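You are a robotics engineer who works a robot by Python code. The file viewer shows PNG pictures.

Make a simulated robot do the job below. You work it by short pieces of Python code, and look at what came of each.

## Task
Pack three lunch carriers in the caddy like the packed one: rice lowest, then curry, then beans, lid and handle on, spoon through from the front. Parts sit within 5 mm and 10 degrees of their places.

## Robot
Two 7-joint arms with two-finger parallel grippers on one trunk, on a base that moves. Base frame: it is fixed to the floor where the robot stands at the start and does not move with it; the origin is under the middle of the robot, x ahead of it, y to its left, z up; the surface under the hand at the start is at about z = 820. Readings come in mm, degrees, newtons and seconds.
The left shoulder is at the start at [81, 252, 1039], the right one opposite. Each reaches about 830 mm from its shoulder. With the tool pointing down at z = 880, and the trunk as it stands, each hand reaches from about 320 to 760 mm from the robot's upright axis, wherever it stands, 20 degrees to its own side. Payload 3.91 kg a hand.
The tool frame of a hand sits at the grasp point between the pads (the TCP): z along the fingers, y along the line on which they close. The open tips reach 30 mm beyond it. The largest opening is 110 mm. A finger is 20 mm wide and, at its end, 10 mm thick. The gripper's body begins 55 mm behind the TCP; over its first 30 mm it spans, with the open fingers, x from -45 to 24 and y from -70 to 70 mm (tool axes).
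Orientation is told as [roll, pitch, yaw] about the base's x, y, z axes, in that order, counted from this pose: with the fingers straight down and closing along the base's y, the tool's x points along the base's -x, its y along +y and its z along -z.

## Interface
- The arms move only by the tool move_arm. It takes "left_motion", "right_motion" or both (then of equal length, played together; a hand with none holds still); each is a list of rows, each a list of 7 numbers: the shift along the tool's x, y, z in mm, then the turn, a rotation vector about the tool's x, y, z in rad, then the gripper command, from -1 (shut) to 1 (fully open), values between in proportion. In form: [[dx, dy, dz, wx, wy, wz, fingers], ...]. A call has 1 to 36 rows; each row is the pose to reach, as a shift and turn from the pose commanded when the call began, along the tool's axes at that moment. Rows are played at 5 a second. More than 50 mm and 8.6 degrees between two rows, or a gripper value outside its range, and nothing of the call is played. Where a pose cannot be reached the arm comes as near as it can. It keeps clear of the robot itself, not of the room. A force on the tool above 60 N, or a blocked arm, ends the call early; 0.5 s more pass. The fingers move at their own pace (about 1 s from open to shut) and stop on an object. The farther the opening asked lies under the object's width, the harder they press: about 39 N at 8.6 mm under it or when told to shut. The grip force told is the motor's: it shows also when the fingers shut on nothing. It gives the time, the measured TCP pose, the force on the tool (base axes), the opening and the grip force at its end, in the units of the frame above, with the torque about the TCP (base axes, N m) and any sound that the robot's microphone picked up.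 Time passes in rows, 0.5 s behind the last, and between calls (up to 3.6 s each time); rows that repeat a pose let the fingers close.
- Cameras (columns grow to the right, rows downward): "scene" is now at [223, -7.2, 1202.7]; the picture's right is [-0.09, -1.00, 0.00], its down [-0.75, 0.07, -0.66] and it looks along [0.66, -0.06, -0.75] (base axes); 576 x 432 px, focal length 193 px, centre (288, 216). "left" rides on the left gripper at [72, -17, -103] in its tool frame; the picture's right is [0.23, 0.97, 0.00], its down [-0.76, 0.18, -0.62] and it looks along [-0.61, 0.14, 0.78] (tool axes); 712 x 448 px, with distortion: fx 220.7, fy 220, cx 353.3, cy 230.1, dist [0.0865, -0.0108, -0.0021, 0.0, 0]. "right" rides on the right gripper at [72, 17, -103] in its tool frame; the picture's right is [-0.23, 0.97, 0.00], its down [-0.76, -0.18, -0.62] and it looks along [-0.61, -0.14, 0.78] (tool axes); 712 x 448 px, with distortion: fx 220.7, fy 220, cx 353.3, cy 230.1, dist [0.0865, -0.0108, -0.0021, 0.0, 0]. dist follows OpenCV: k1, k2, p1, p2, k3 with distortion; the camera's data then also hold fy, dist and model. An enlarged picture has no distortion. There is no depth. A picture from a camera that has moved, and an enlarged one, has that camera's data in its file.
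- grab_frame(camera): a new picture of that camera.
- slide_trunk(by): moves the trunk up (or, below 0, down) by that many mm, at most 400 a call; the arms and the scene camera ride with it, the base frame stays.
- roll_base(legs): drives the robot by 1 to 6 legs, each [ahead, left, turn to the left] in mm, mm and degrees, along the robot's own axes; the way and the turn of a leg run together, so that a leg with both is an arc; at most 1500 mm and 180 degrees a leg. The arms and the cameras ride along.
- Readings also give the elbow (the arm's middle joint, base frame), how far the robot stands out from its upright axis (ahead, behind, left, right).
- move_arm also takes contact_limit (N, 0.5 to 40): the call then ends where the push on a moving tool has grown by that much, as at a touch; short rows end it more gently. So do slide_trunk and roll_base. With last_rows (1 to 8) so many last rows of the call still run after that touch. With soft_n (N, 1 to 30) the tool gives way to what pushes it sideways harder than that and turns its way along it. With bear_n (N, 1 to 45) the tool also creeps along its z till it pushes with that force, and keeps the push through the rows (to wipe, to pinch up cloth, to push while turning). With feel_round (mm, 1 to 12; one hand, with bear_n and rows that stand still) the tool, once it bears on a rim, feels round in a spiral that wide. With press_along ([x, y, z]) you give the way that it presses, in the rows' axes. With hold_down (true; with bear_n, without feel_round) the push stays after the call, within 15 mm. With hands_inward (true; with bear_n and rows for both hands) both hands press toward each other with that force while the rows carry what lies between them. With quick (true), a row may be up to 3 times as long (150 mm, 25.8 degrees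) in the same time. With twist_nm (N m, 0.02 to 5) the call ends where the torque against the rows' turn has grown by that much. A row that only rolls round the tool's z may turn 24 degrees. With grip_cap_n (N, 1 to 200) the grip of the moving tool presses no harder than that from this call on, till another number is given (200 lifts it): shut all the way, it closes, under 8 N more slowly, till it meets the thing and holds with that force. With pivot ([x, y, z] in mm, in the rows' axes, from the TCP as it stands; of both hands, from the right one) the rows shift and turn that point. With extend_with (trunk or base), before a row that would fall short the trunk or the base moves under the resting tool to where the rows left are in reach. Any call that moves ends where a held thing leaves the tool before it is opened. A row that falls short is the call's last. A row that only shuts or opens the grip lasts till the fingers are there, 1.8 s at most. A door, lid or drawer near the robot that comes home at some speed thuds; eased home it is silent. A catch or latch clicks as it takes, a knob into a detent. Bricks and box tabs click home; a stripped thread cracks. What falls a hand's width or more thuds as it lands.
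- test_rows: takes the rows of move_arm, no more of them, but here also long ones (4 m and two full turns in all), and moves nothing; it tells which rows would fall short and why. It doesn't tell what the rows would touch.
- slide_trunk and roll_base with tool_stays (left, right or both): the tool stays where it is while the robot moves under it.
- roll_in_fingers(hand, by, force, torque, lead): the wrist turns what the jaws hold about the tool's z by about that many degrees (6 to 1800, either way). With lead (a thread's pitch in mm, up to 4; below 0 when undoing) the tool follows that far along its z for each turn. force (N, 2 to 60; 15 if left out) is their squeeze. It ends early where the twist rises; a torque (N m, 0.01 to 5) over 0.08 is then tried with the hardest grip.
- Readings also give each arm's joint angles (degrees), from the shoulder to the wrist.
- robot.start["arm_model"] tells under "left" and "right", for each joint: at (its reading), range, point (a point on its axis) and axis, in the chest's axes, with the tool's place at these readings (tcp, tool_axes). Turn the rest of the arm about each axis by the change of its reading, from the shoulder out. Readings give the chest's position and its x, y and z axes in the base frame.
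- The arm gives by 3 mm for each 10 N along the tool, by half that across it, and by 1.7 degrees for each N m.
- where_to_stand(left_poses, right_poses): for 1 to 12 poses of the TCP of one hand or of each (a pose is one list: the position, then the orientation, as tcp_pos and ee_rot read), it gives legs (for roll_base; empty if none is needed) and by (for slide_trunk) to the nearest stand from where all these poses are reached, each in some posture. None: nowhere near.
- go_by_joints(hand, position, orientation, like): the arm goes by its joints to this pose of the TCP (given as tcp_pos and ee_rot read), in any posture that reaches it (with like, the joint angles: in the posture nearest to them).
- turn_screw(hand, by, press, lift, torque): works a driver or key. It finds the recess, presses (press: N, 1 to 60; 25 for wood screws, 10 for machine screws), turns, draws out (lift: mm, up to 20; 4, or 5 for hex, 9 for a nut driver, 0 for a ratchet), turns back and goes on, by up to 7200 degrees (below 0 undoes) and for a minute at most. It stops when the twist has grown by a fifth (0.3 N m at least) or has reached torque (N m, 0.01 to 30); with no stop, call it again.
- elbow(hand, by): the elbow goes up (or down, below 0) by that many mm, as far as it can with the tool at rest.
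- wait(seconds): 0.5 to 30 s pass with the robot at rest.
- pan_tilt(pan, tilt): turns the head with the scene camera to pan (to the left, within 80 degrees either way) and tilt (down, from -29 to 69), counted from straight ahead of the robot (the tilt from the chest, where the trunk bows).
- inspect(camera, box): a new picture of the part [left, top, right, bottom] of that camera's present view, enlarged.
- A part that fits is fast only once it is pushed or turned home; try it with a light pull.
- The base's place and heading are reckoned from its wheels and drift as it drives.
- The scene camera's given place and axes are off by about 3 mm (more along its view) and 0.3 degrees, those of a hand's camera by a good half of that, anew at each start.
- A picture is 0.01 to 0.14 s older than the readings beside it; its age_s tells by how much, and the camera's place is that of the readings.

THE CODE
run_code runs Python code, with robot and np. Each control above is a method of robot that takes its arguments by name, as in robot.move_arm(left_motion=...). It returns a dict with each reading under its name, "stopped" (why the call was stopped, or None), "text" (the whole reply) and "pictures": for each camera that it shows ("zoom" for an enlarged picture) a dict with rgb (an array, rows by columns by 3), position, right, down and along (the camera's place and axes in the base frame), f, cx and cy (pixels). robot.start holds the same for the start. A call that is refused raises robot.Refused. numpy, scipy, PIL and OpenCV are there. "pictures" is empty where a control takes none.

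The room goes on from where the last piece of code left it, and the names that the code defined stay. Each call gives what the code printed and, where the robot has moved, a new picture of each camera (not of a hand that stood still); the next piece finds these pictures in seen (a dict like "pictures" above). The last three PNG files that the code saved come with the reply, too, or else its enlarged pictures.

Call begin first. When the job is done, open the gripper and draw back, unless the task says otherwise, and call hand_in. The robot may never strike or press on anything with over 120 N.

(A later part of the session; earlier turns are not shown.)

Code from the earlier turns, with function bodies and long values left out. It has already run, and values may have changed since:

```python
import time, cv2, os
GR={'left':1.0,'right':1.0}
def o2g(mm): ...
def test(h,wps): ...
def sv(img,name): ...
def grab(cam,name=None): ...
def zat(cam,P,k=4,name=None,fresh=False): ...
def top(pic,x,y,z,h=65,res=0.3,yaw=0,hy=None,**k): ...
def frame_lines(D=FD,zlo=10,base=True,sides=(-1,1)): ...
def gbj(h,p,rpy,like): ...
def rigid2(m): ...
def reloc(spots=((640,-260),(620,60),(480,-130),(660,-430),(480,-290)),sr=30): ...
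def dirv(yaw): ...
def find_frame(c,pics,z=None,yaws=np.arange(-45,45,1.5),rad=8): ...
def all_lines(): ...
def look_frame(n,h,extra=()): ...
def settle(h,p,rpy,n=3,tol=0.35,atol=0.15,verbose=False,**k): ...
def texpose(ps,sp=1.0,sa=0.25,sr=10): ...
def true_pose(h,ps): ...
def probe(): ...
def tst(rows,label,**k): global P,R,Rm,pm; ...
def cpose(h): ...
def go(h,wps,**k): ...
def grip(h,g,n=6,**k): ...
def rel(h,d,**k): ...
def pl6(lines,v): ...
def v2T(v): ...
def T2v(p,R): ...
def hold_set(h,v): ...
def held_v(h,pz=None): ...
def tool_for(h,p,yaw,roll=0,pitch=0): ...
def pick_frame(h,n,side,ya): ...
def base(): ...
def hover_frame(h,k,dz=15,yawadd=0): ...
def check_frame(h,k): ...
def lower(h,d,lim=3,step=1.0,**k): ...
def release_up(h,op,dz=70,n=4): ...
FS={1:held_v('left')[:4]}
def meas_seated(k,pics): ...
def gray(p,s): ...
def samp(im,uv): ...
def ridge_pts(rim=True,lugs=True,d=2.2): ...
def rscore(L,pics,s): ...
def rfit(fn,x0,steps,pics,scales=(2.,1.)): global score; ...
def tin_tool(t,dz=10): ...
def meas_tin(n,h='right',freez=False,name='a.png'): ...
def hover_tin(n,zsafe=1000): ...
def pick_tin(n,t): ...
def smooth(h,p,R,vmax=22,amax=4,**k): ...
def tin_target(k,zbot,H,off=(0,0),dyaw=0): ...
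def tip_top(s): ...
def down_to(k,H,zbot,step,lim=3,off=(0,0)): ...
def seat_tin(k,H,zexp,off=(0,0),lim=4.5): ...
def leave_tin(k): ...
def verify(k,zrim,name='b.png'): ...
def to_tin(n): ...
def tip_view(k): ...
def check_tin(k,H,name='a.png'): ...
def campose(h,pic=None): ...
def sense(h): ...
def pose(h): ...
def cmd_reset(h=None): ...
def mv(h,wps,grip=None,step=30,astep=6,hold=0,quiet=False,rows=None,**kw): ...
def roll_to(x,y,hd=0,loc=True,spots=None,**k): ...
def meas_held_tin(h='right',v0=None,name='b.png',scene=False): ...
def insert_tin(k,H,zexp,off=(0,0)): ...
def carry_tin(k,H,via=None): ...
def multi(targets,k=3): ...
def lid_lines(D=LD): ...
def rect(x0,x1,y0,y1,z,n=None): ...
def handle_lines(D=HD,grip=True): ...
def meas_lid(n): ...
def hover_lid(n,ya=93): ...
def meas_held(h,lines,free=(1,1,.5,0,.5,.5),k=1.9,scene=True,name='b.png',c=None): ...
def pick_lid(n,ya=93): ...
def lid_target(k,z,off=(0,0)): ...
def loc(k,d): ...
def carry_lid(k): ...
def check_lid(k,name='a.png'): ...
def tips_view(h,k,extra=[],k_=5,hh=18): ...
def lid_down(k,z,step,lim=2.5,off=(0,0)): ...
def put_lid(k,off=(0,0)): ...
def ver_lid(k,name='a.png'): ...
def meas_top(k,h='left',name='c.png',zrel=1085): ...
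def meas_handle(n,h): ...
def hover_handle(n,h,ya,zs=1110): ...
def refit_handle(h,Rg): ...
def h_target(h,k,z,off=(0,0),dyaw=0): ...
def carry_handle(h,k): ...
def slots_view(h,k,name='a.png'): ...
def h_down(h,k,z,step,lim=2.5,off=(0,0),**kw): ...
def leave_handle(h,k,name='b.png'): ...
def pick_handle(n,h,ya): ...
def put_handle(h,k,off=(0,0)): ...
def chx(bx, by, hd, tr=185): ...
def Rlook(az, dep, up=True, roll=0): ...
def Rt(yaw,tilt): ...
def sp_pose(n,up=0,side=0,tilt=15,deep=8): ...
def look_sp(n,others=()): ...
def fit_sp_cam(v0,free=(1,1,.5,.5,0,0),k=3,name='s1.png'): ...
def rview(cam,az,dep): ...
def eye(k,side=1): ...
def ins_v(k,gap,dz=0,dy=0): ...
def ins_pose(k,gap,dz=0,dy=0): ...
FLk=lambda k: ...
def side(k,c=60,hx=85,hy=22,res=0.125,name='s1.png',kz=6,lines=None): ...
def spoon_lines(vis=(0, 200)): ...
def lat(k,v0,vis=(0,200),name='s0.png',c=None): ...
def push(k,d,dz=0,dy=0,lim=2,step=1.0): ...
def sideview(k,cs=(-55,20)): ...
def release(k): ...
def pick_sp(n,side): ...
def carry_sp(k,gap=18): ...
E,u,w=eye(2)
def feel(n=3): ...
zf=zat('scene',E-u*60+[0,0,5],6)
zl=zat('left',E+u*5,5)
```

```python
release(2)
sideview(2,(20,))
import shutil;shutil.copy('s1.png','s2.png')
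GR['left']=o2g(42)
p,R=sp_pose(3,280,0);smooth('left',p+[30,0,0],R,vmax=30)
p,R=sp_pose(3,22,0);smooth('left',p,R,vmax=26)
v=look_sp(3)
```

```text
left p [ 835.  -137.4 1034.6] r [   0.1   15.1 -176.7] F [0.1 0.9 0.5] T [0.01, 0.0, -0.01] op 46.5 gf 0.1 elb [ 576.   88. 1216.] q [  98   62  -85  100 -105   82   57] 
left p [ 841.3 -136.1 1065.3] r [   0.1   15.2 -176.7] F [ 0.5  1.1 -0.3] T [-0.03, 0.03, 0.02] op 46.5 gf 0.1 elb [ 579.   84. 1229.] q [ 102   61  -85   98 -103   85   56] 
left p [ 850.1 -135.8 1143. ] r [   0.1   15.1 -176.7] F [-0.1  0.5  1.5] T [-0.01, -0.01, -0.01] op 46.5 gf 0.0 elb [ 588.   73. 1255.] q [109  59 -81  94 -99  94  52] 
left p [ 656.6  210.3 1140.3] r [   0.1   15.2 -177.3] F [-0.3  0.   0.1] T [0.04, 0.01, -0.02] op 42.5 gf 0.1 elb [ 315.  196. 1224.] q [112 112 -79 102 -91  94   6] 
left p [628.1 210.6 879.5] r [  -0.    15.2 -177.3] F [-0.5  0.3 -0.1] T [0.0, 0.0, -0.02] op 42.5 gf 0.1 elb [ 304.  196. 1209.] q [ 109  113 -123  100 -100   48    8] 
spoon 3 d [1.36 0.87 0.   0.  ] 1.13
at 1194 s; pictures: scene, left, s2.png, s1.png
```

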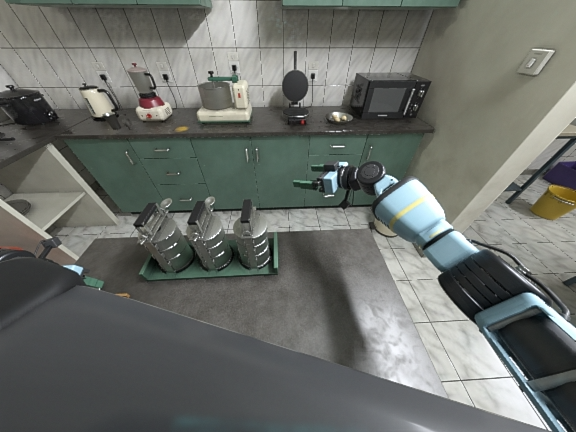

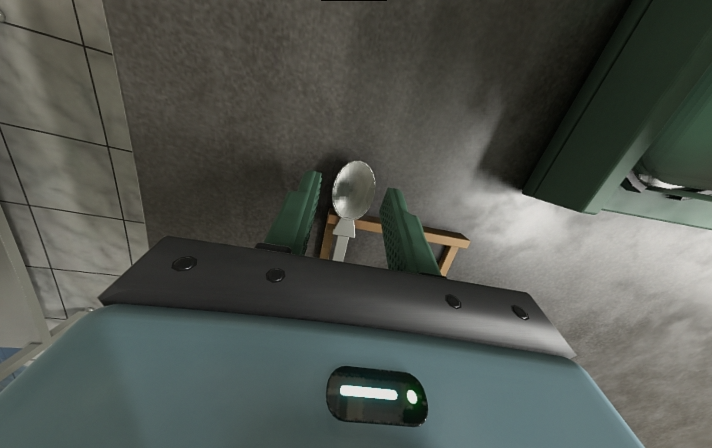

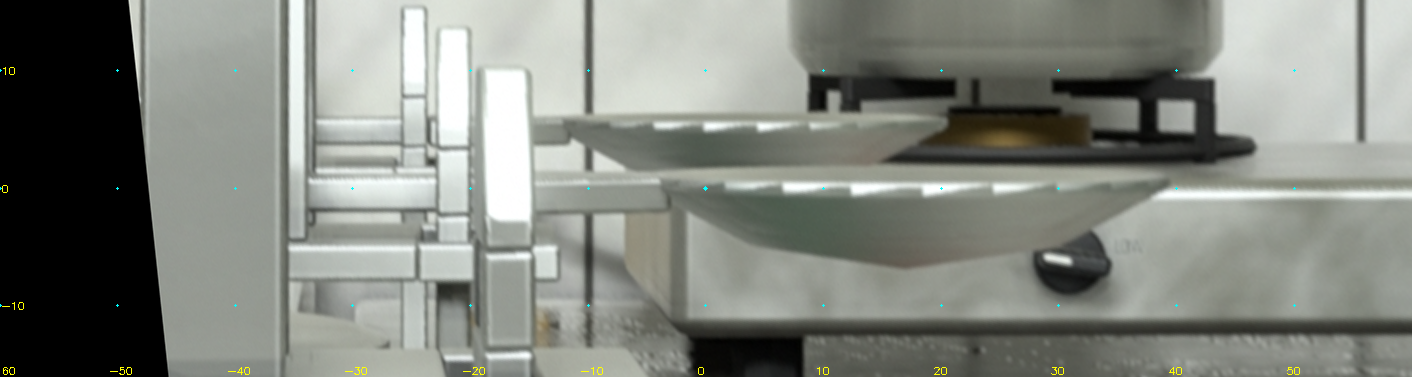

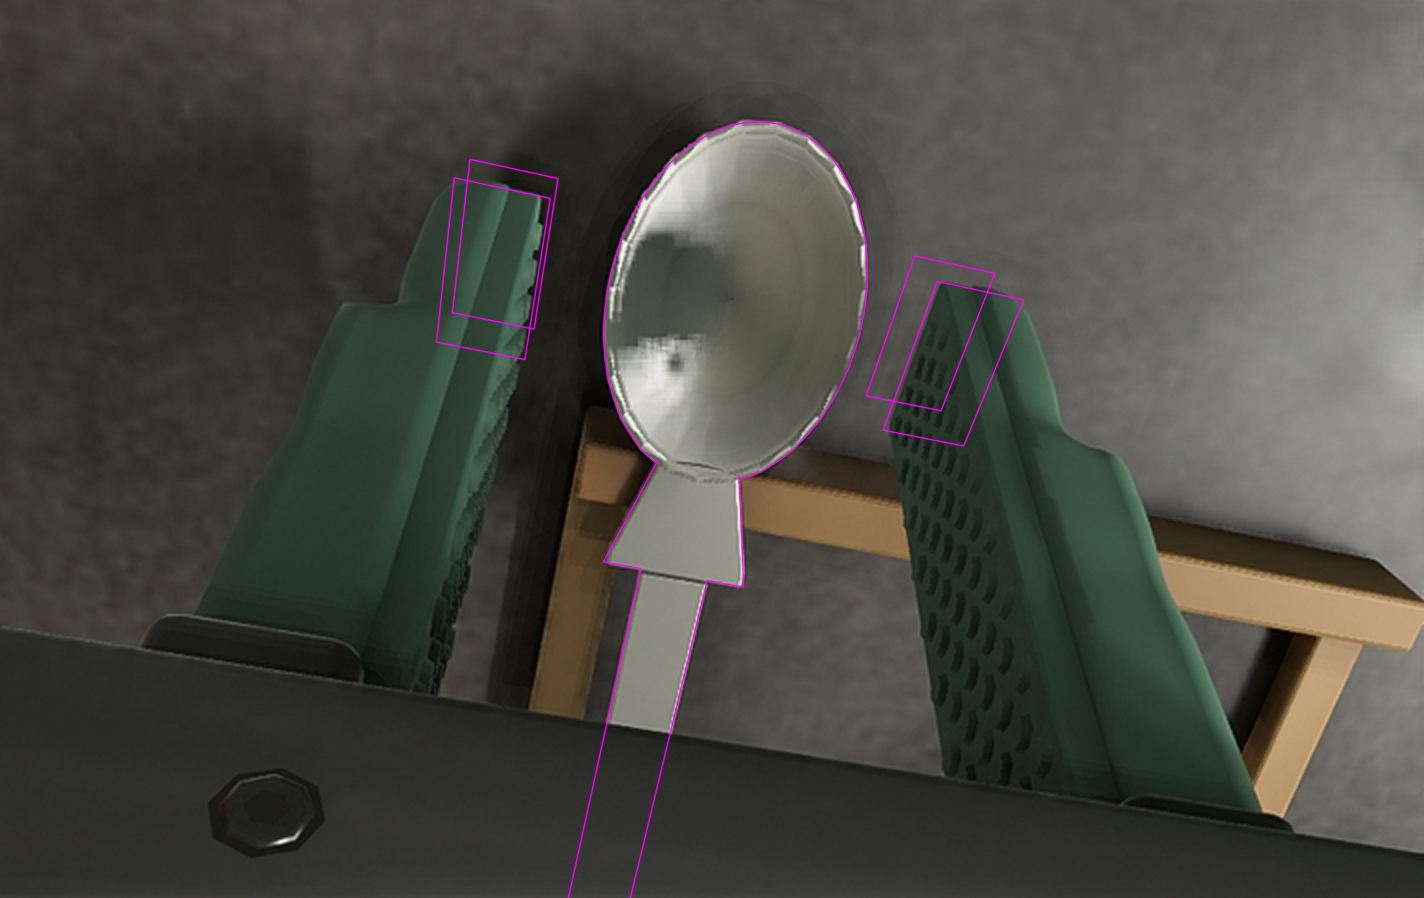

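```python
pick_sp(3,-0.6)
```

```text
[ -0.11  -1.1  -21.79]
left p [627.7 206.6 859.5] r [   0.1   15.1 -177.2] F [-0.4  0.2  0.2] T [0.02, 0.01, -0.02] op 42.5 gf 0.1 elb [ 316.  195. 1205.] q [ 111  112 -128   98 -101   44    9] 
spoon 3 d [ 0.69 -0.71  0.    0.  ] 1.00
bowl centre in tool [ 0.04 -0.36 22.72]
left p [626.6 205.5 859.1] r [   0.    15.1 -177.6] F [ 0.9 -0.4 -0.1] T [-0.01, 0.0, 0.02] op 29.8 gf 8.1 elb [ 316.  195. 1205.] q [ 111  112 -128   99 -101   44    9] 
left p [626.5 205.5 859.1] r [   0.    15.2 -177.6] F [-0.3  0.2 -0.4] T [0.0, -0.01, 0.0] op 28.1 gf 33.5 elb [ 316.  195. 1205.] q [ 111  112 -128   99 -101   44    9] 
fit d [-1.17 -0.95  0.   -0.45  0.    0.  ] 0.92
in hand [-34.72  -0.44  13.37] obj tilt [0. 0.]
left p [627.2 207.  867.2] r [  -0.    15.1 -177.7] F [ 0.4 -1.2  0.2] T [0.03, -0.02, -0.02] op 28.1 gf 34.3 elb [ 311.  197. 1204.] q [ 110  113 -126  100 -101   46    9] 
fit d [0.01 0.   0.   0.   0.   0.  ] 0.86
at 1203 s; pictures: scene, left, s0.png, s1.png
```

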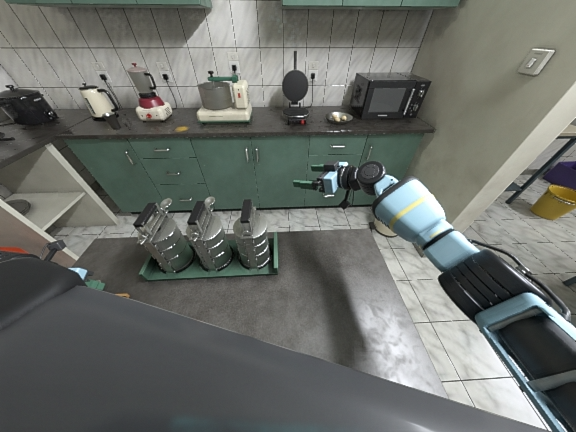

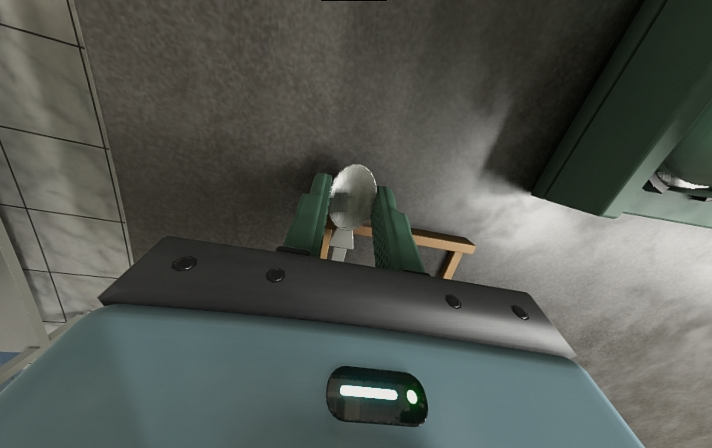

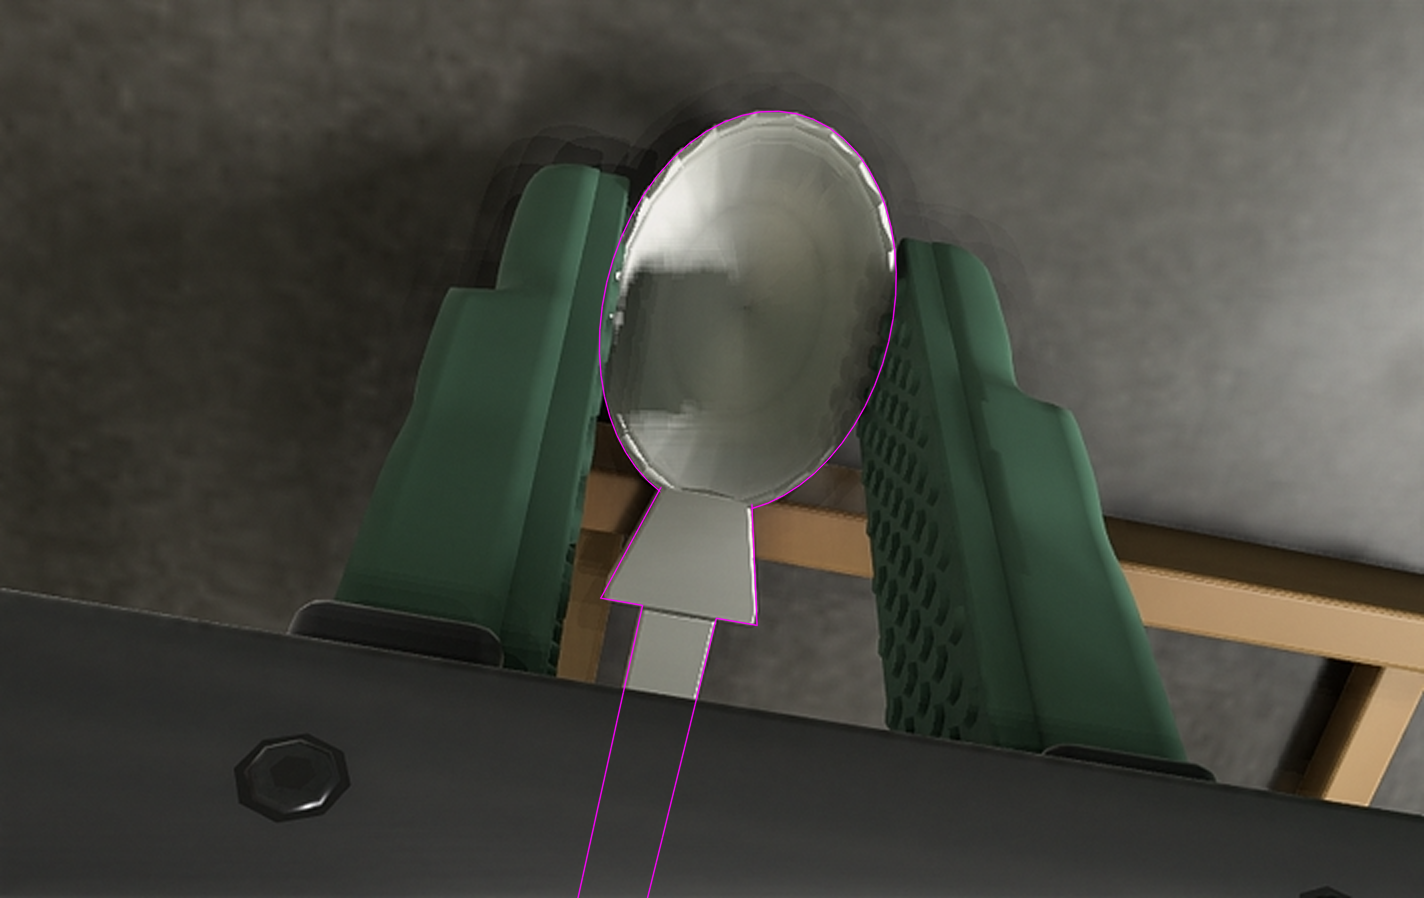

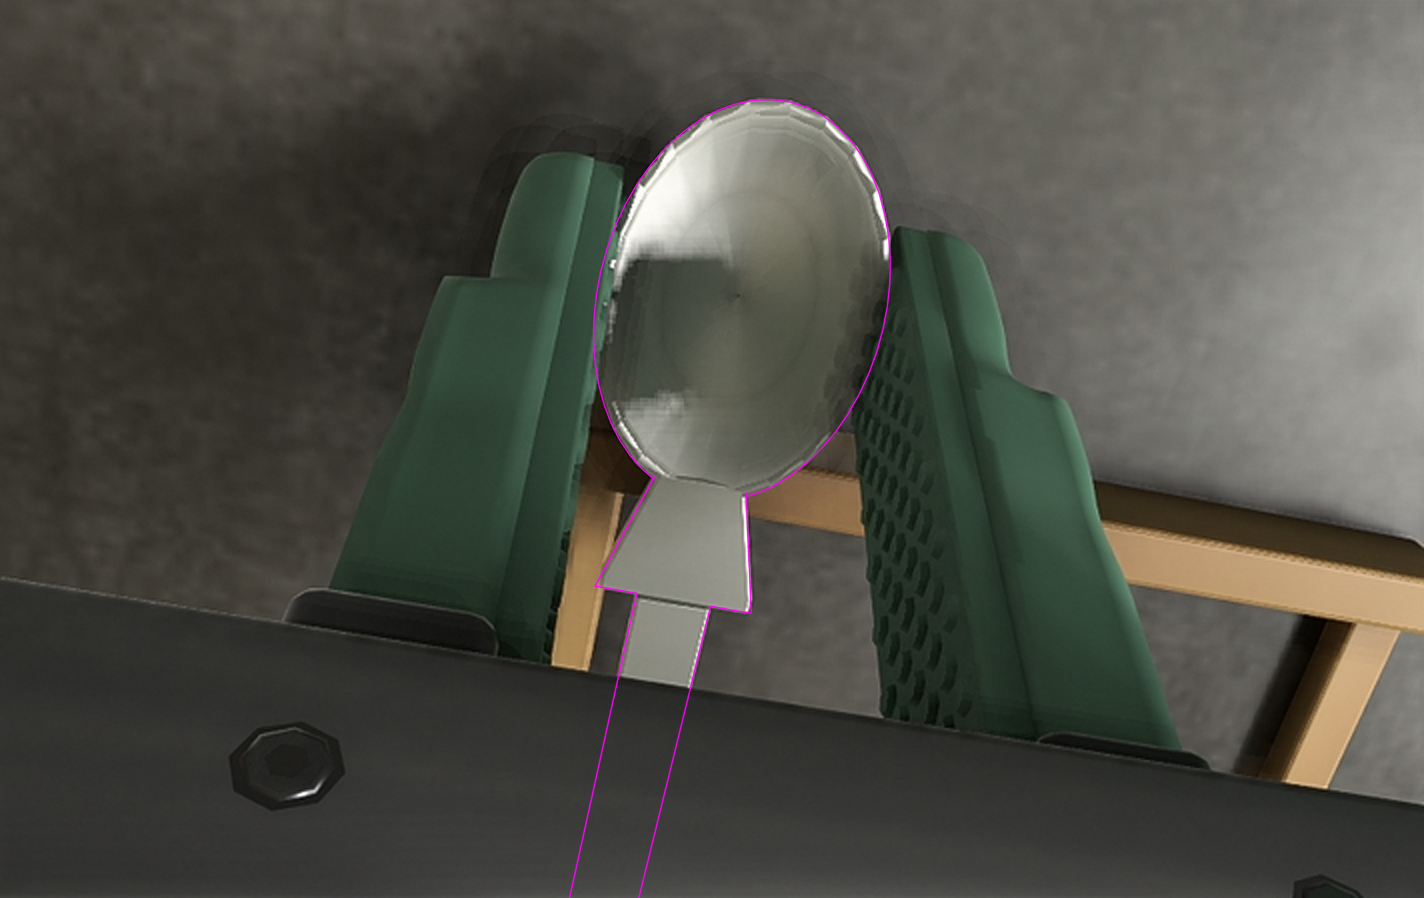

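```python
pv,Rv=rview([815,-590,1032],64,18)
t=test('right',[(pv,Rv)]);print(pv,t)
if 'every row' in t: smooth('right',pv,Rv)
carry_sp(3)
sideview(3,(15,110))
vf,vs=lat(3,ins_v(3,18,0))
```

```text
[ 882.98 -489.41 1068.65] every row is in reach
right p [ 883.1 -491.3 1067. ] r [ -0.1 -72.   64.1] F [0.9 0.6 0.6] T [0.0, 0.04, -0.01] op 102.1 gf 0.0 elb [ 502. -702. 1127.] q [ 82   4 -54  42 114 -54 -71] 
left p [631.1 206.  968. ] r [   0.    15.2 -177.7] F [0.6 0.4 0. ] T [-0.01, 0.01, -0.01] op 28.1 gf 33.8 elb [ 279.  195. 1212.] q [ 109  118 -107  106  -98   64    7] 
left p [ 700.6  148.7 1141.6] r [   0.    15.1 -177.7] F [0.7 0.1 0.1] T [-0.03, 0.02, 0.0] op 28.1 gf 33.7 elb [ 360.  196. 1231.] q [113 104 -81 105 -92  93  17] 
left p [ 984.8 -262.2 1133.9] r [  -0.    15.  -176.7] F [ 0.1 -0.7 -0.7] T [0.0, -0.02, 0.0] op 28.1 gf 34.7 elb [ 662. -134. 1271.] q [ 110   20  -86   35 -100   86   33] 
left p [ 986.  -258.8 1034.1] r [  -0.    15.1 -176.8] F [-0.4  0.   0.8] T [0.03, -0.04, 0.0] op 28.1 gf 34.5 elb [ 660. -122. 1220.] q [ 101   22  -87   40 -102   77   37] 
frame d 0.014527805646253 -0.339863950808843 0.69 | spoon d -0.08690425713240302 -0.026495115047623585 1.00 | lateral tip 0.39 shoulder 1.08  yaw 0.31
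at 1219 s; pictures: scene, right, left, s1.png, s0.png
```

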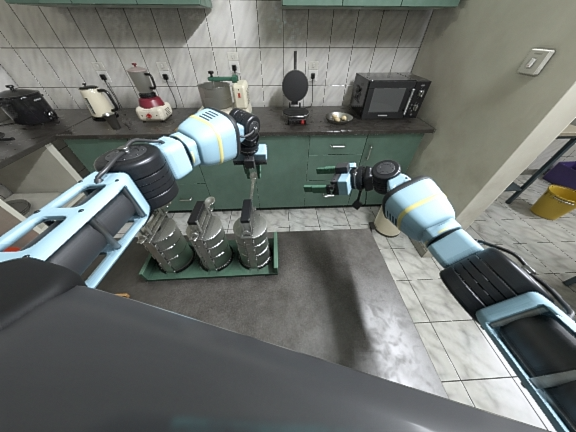

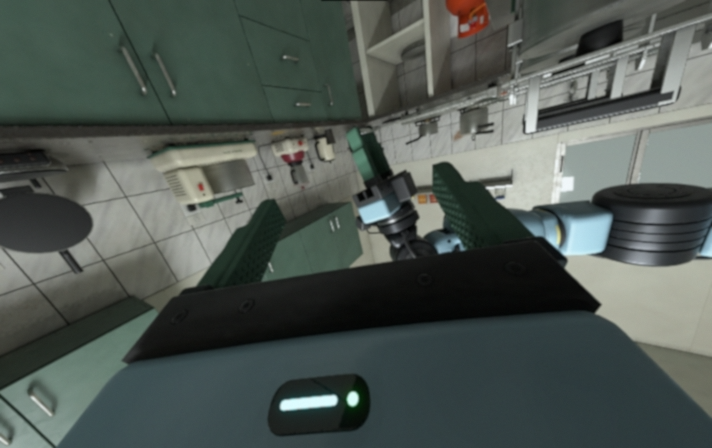

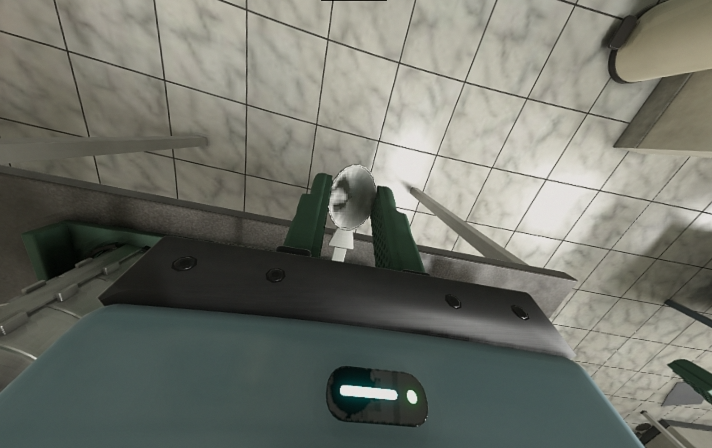

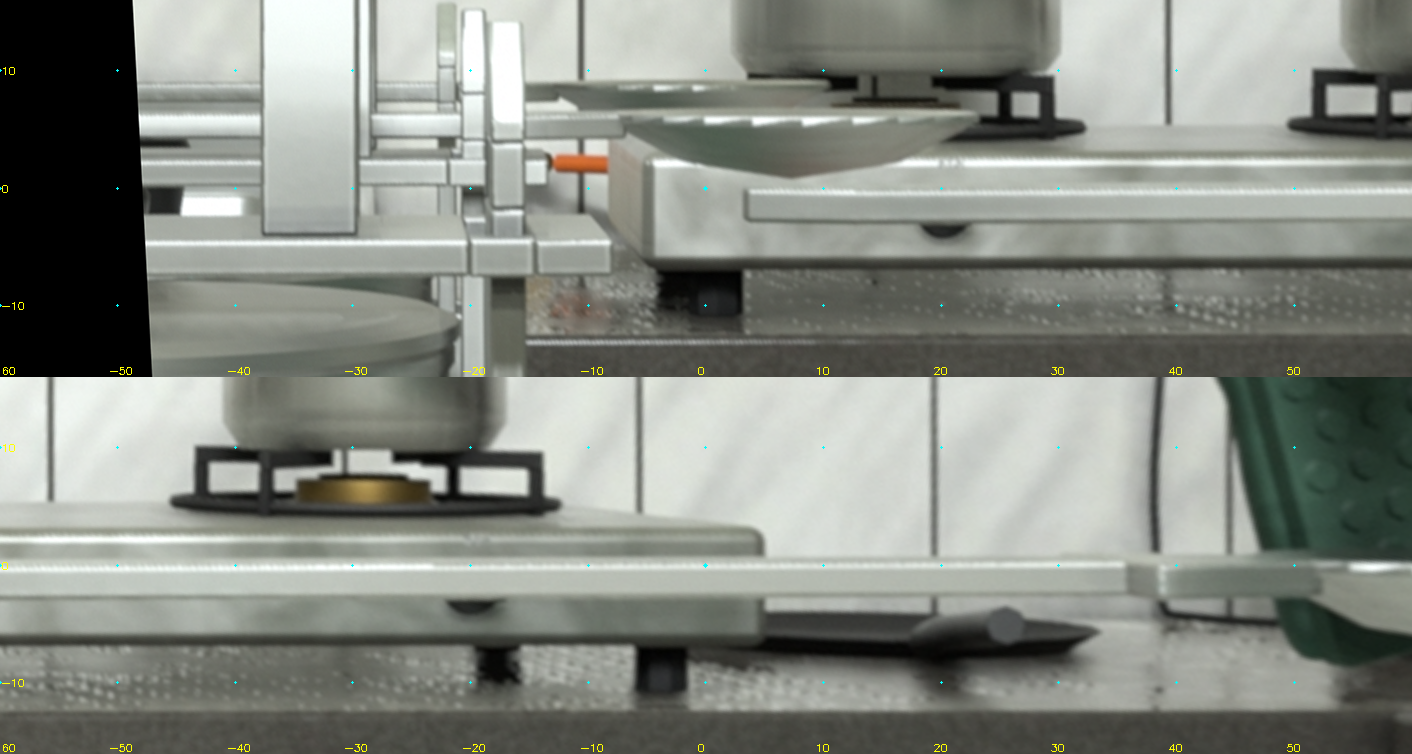

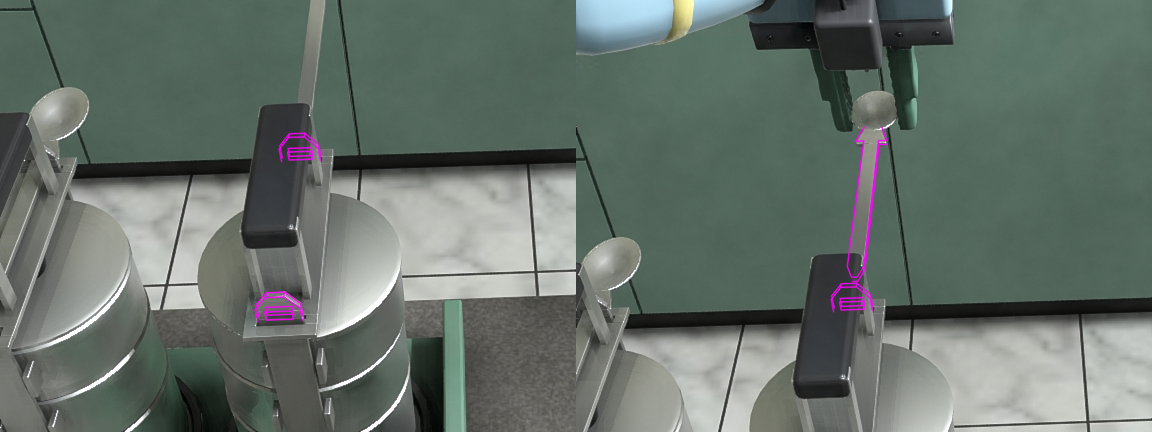

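```python
E,u,w=eye(3)
p,R=cpose('left')
r=mv('left',[(p+[0,0,3.1]-w*0.4,R),(p+[0,0,3.1]-w*0.4-u*10,R)],step=1,contact_limit=2)
sideview(3,(15,100))
vf,vs=lat(3,ins_v(3,9,0),vis=(0,100))
```

```text
left p [ 975.4 -261.7 1037. ] r [  -0.1   15.1 -176.7] F [-0.4 -1.   0.2] T [-0.02, 0.01, -0.01] op 28.1 gf 34.5 elb [ 660. -107. 1224.] q [ 102   25  -88   46 -102   78   40] 
frame d 0.020302333434472075 -0.33847070087989195 0.71 | spoon d -0.7271892547607308 -0.14157266616822994 1.15 | lateral tip -0.05 shoulder 0.38  yaw 0.20
at 1222 s; pictures: scene, left, s1.png, s0.png
```

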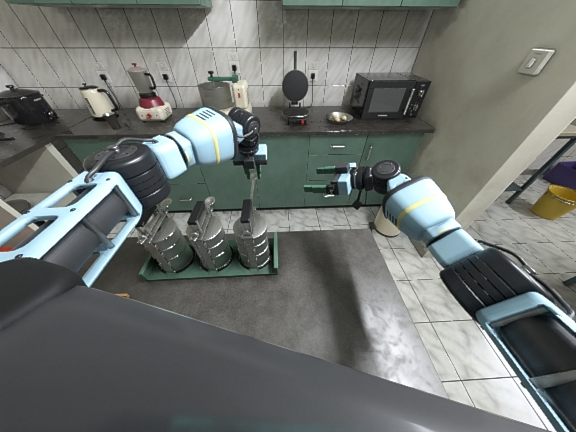

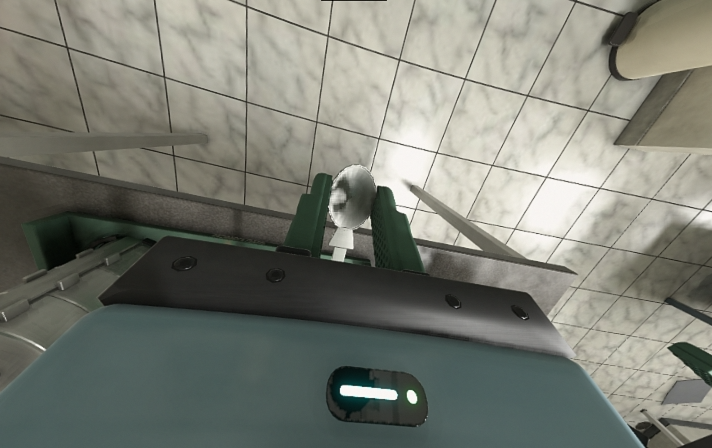

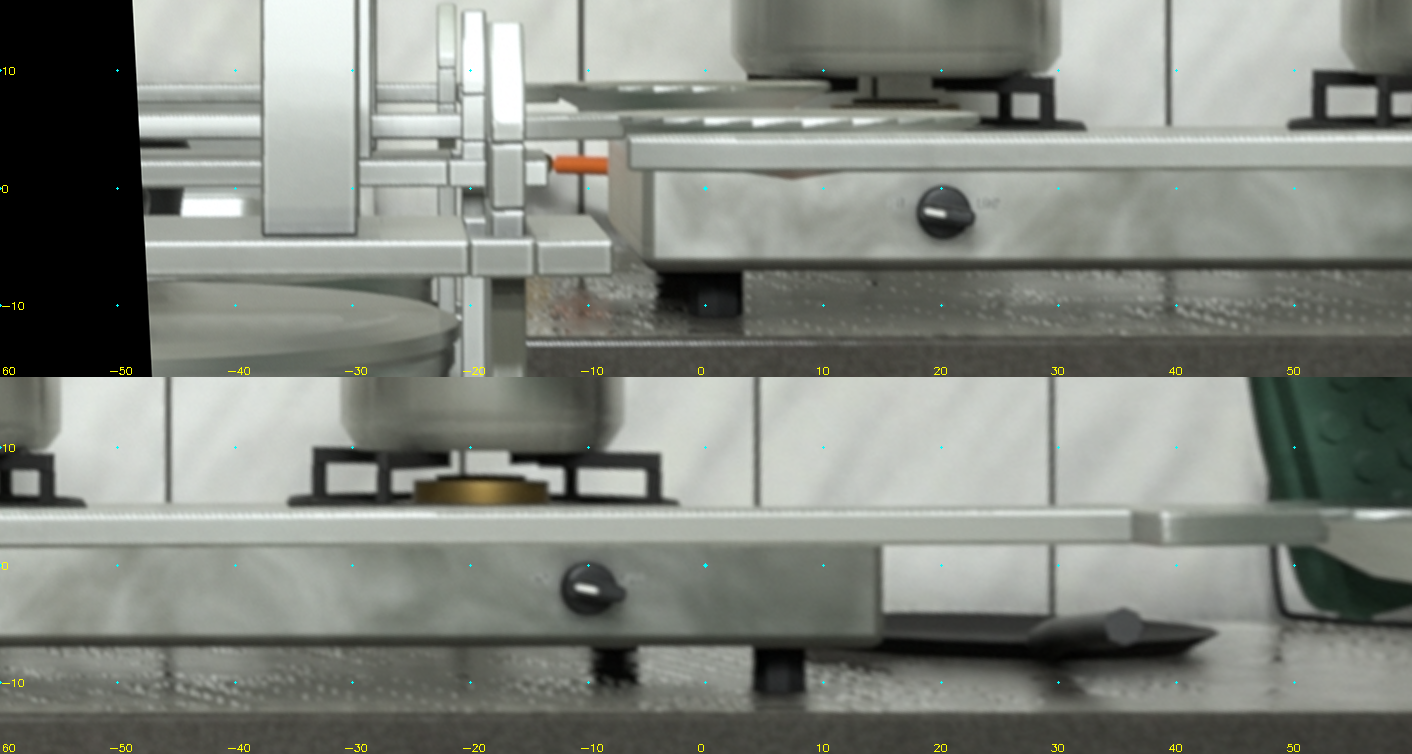

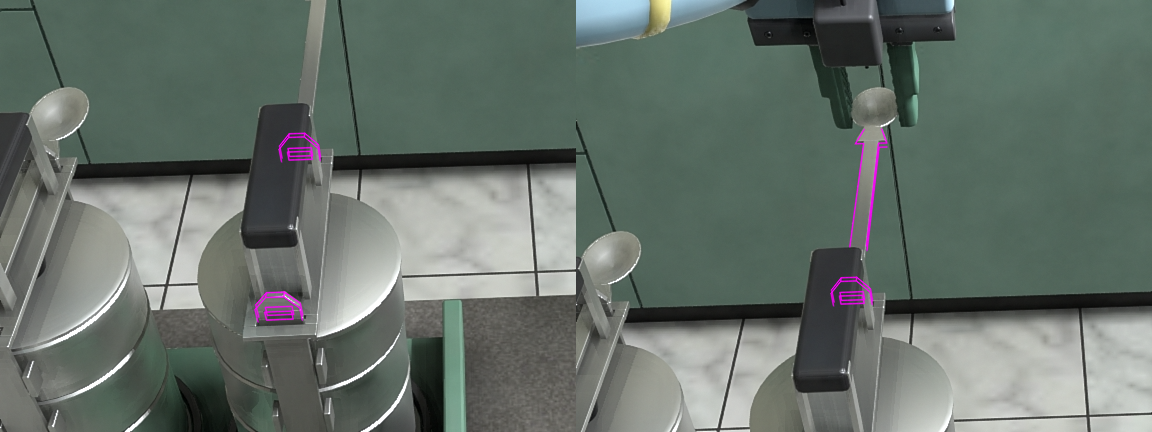

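```python
r=push(3,4,dz=-1.2,dy=0.1,step=0.7)
sideview(3,(15,100))
vf,vs=lat(3,ins_v(3,5,0),vis=(0,100))
```

```text
left p [ 972.4 -262.  1035.4] r [   0.    15.  -176.7] F [-1.1 -0.2 -0.2] T [0.02, 0.02, 0.02] op 28.1 gf 34.0 elb [ 659. -103. 1220.] q [ 102   26  -88   48 -102   78   42] 
frame d 0.04103727340697105 -0.3411854346593217 0.69 | spoon d -0.9308931191762326 -0.05753634373346017 1.33 | lateral tip -0.49 shoulder 0.14  yaw 0.28
at 1224 s; pictures: scene, left, s1.png, s0.png
```

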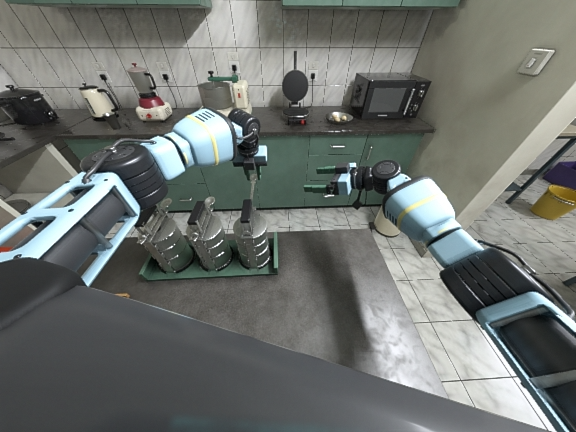

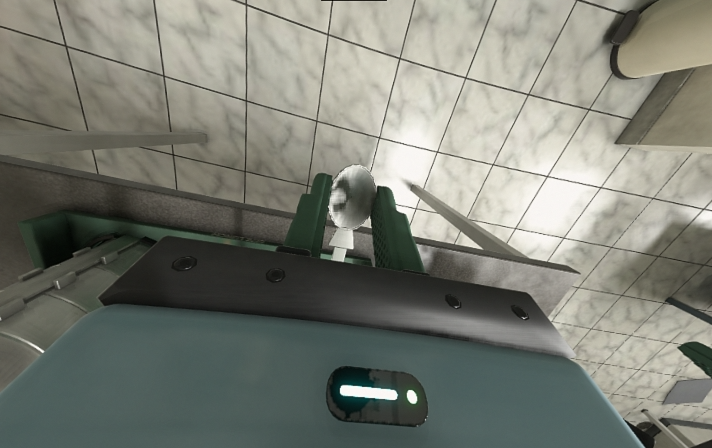

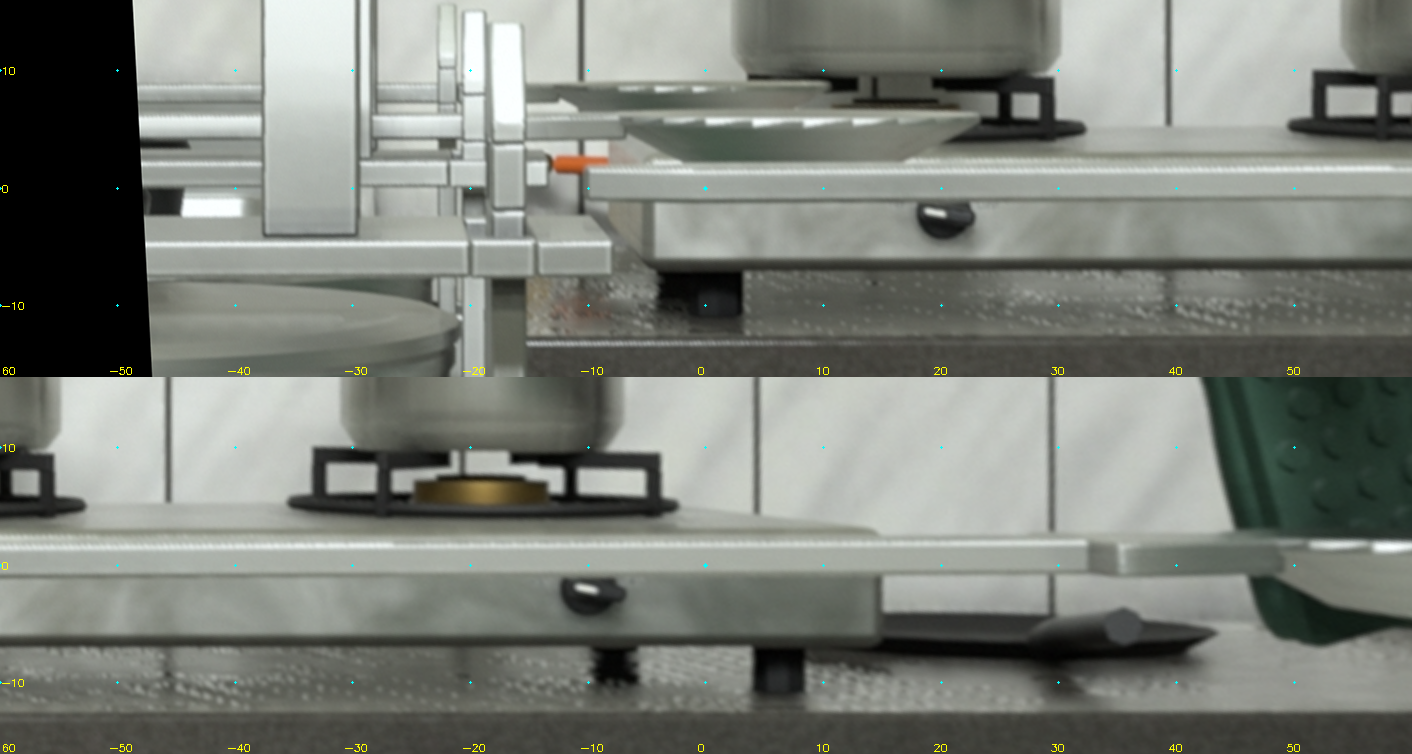

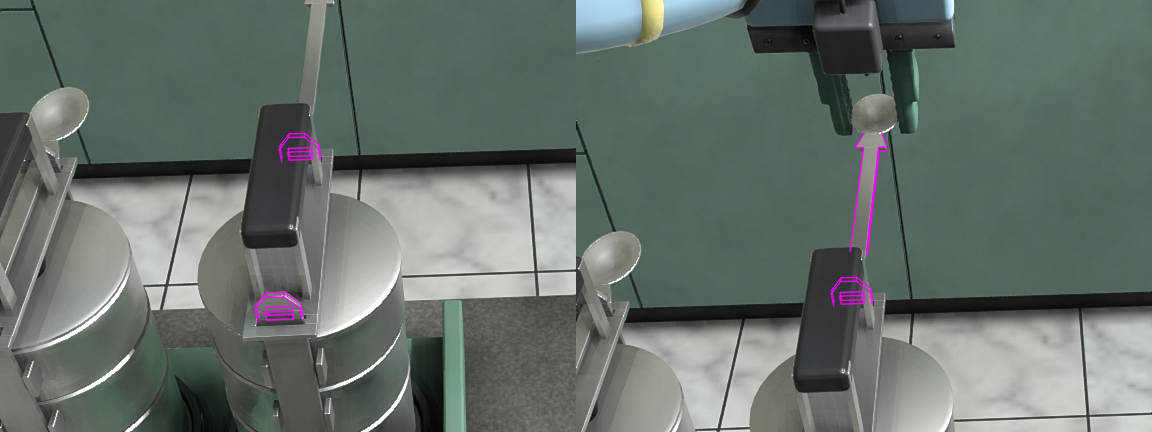

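```python
r=push(3,18,dz=0.7,dy=0.2,step=0.7,lim=1.7)
feel()
sideview(3,(5,85))
```

```text
left p [ 952.4 -262.8 1035.5] r [   0.    15.1 -176.7] F [ 0.1  0.1 -0.5] T [-0.01, -0.04, 0.01] op 28.1 gf 34.1 elb [ 654.  -81. 1223.] q [ 102   30  -88   57 -103   79   47] 
F [ 0.22 -0.12 -0.09] T [-0.01, -0.03, 0.01]
at 1231 s; pictures: scene, left, s1.png
```

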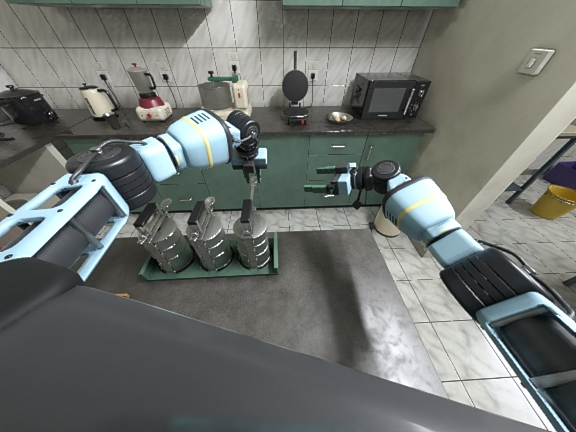

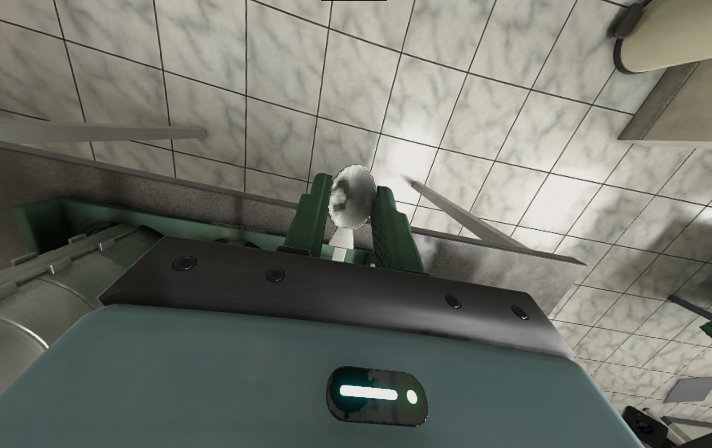

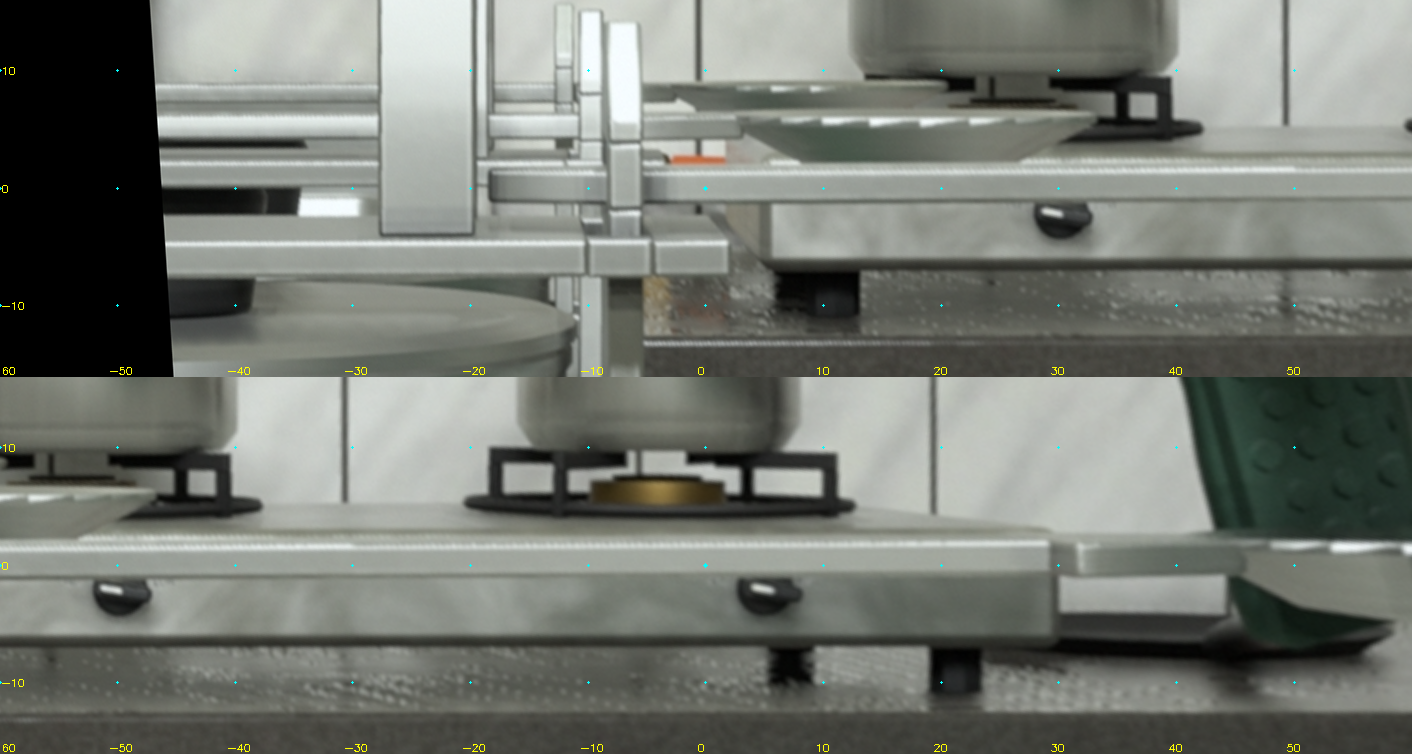

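```python
r=push(3,68,dz=0.9,dy=0.0,step=2.0)
feel()
sideview(3,(-60,10))
vf,vs=lat(3,ins_v(3,-81,0),vis=(0,30),c=E-u*30)
```

```text
left p [ 885.7 -267.3 1038.8] r [  -0.1   15.  -176.7] F [ 0.3 -0.3  0. ] T [-0.01, -0.01, 0.0] op 28.1 gf 34.0 elb [ 644.  -28. 1221.] q [ 101   39  -88   81 -105   82   61] 
F [-0.17  0.02 -0.5 ] T [0.003, 0.0, 0.003]
frame d 0.02289773027098363 -0.3395943010846776 0.68 | spoon d -1.1687075152565853 -1.972794281376025 1.09 | lateral tip 3.01 shoulder -0.59  yaw -1.63
at 1240 s; pictures: scene, left, s1.png, s0.png
```

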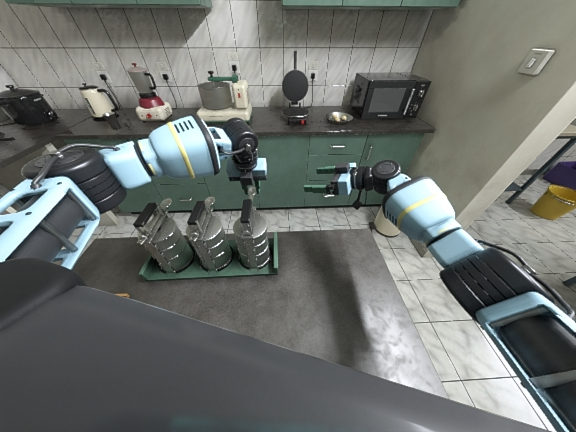

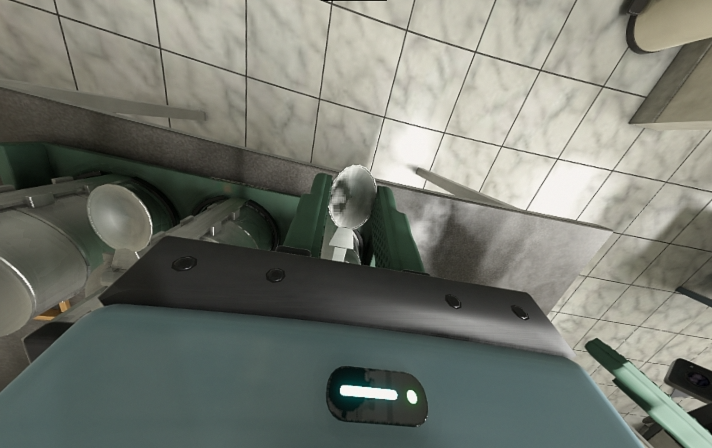

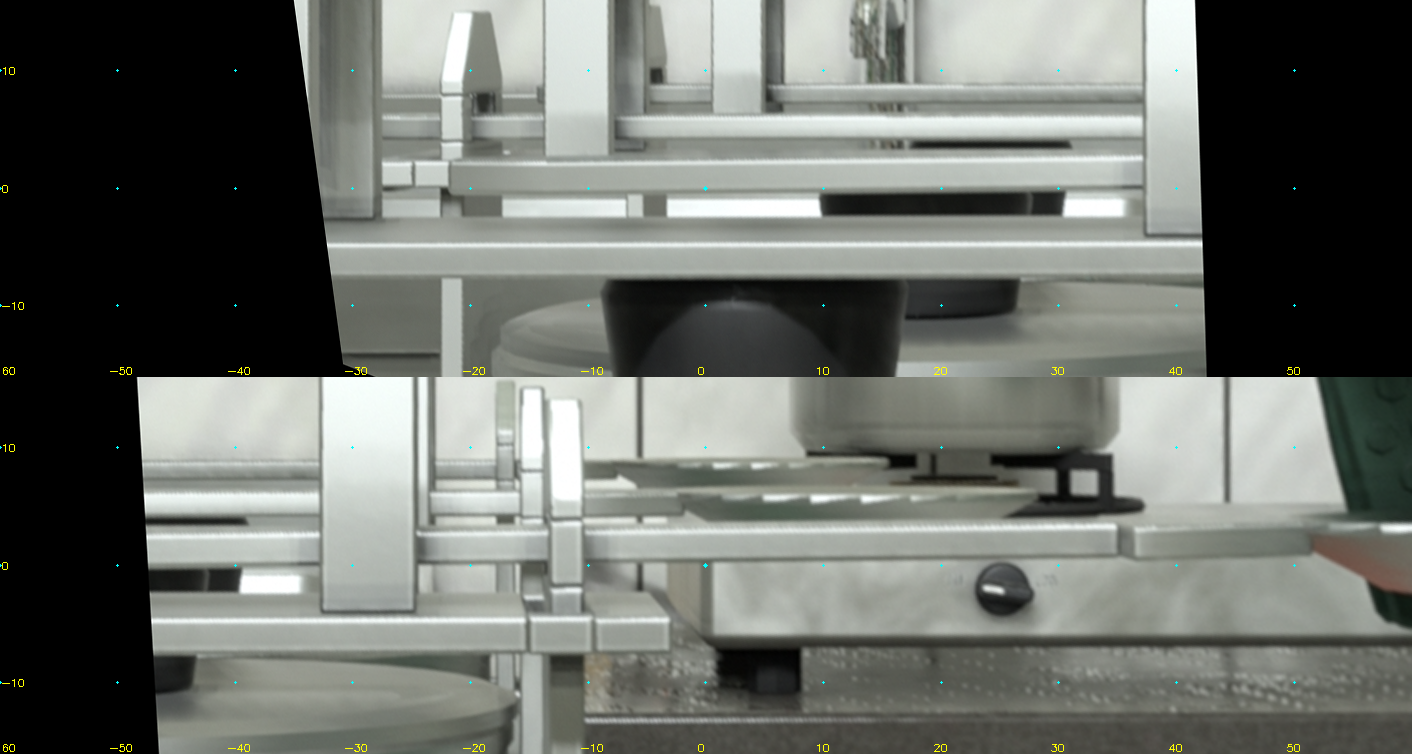

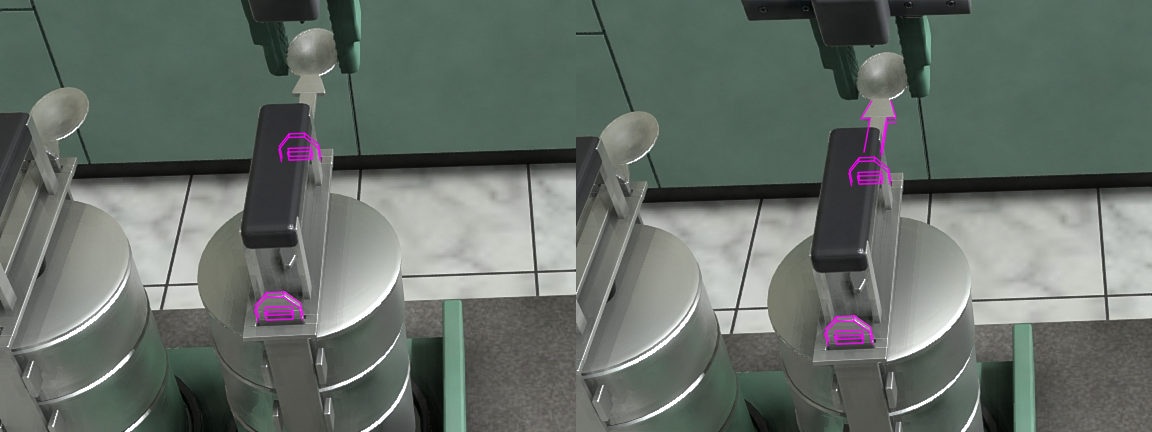

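```python
grab('scene');zf=zat('scene',E-u*95,6)
v=ins_v(3,-81,0)
TL=frame_lines(zlo=176,base=False)
a=top(zf,*(E-u*95+[0,0,1.5]),h=22,res=0.07,yaw=FS[3][3],hy=28,grid=5,lab=5,gain=1.3)
sv(a,'s0.png')
```

```text
at 1240 s; pictures: s0.png
```

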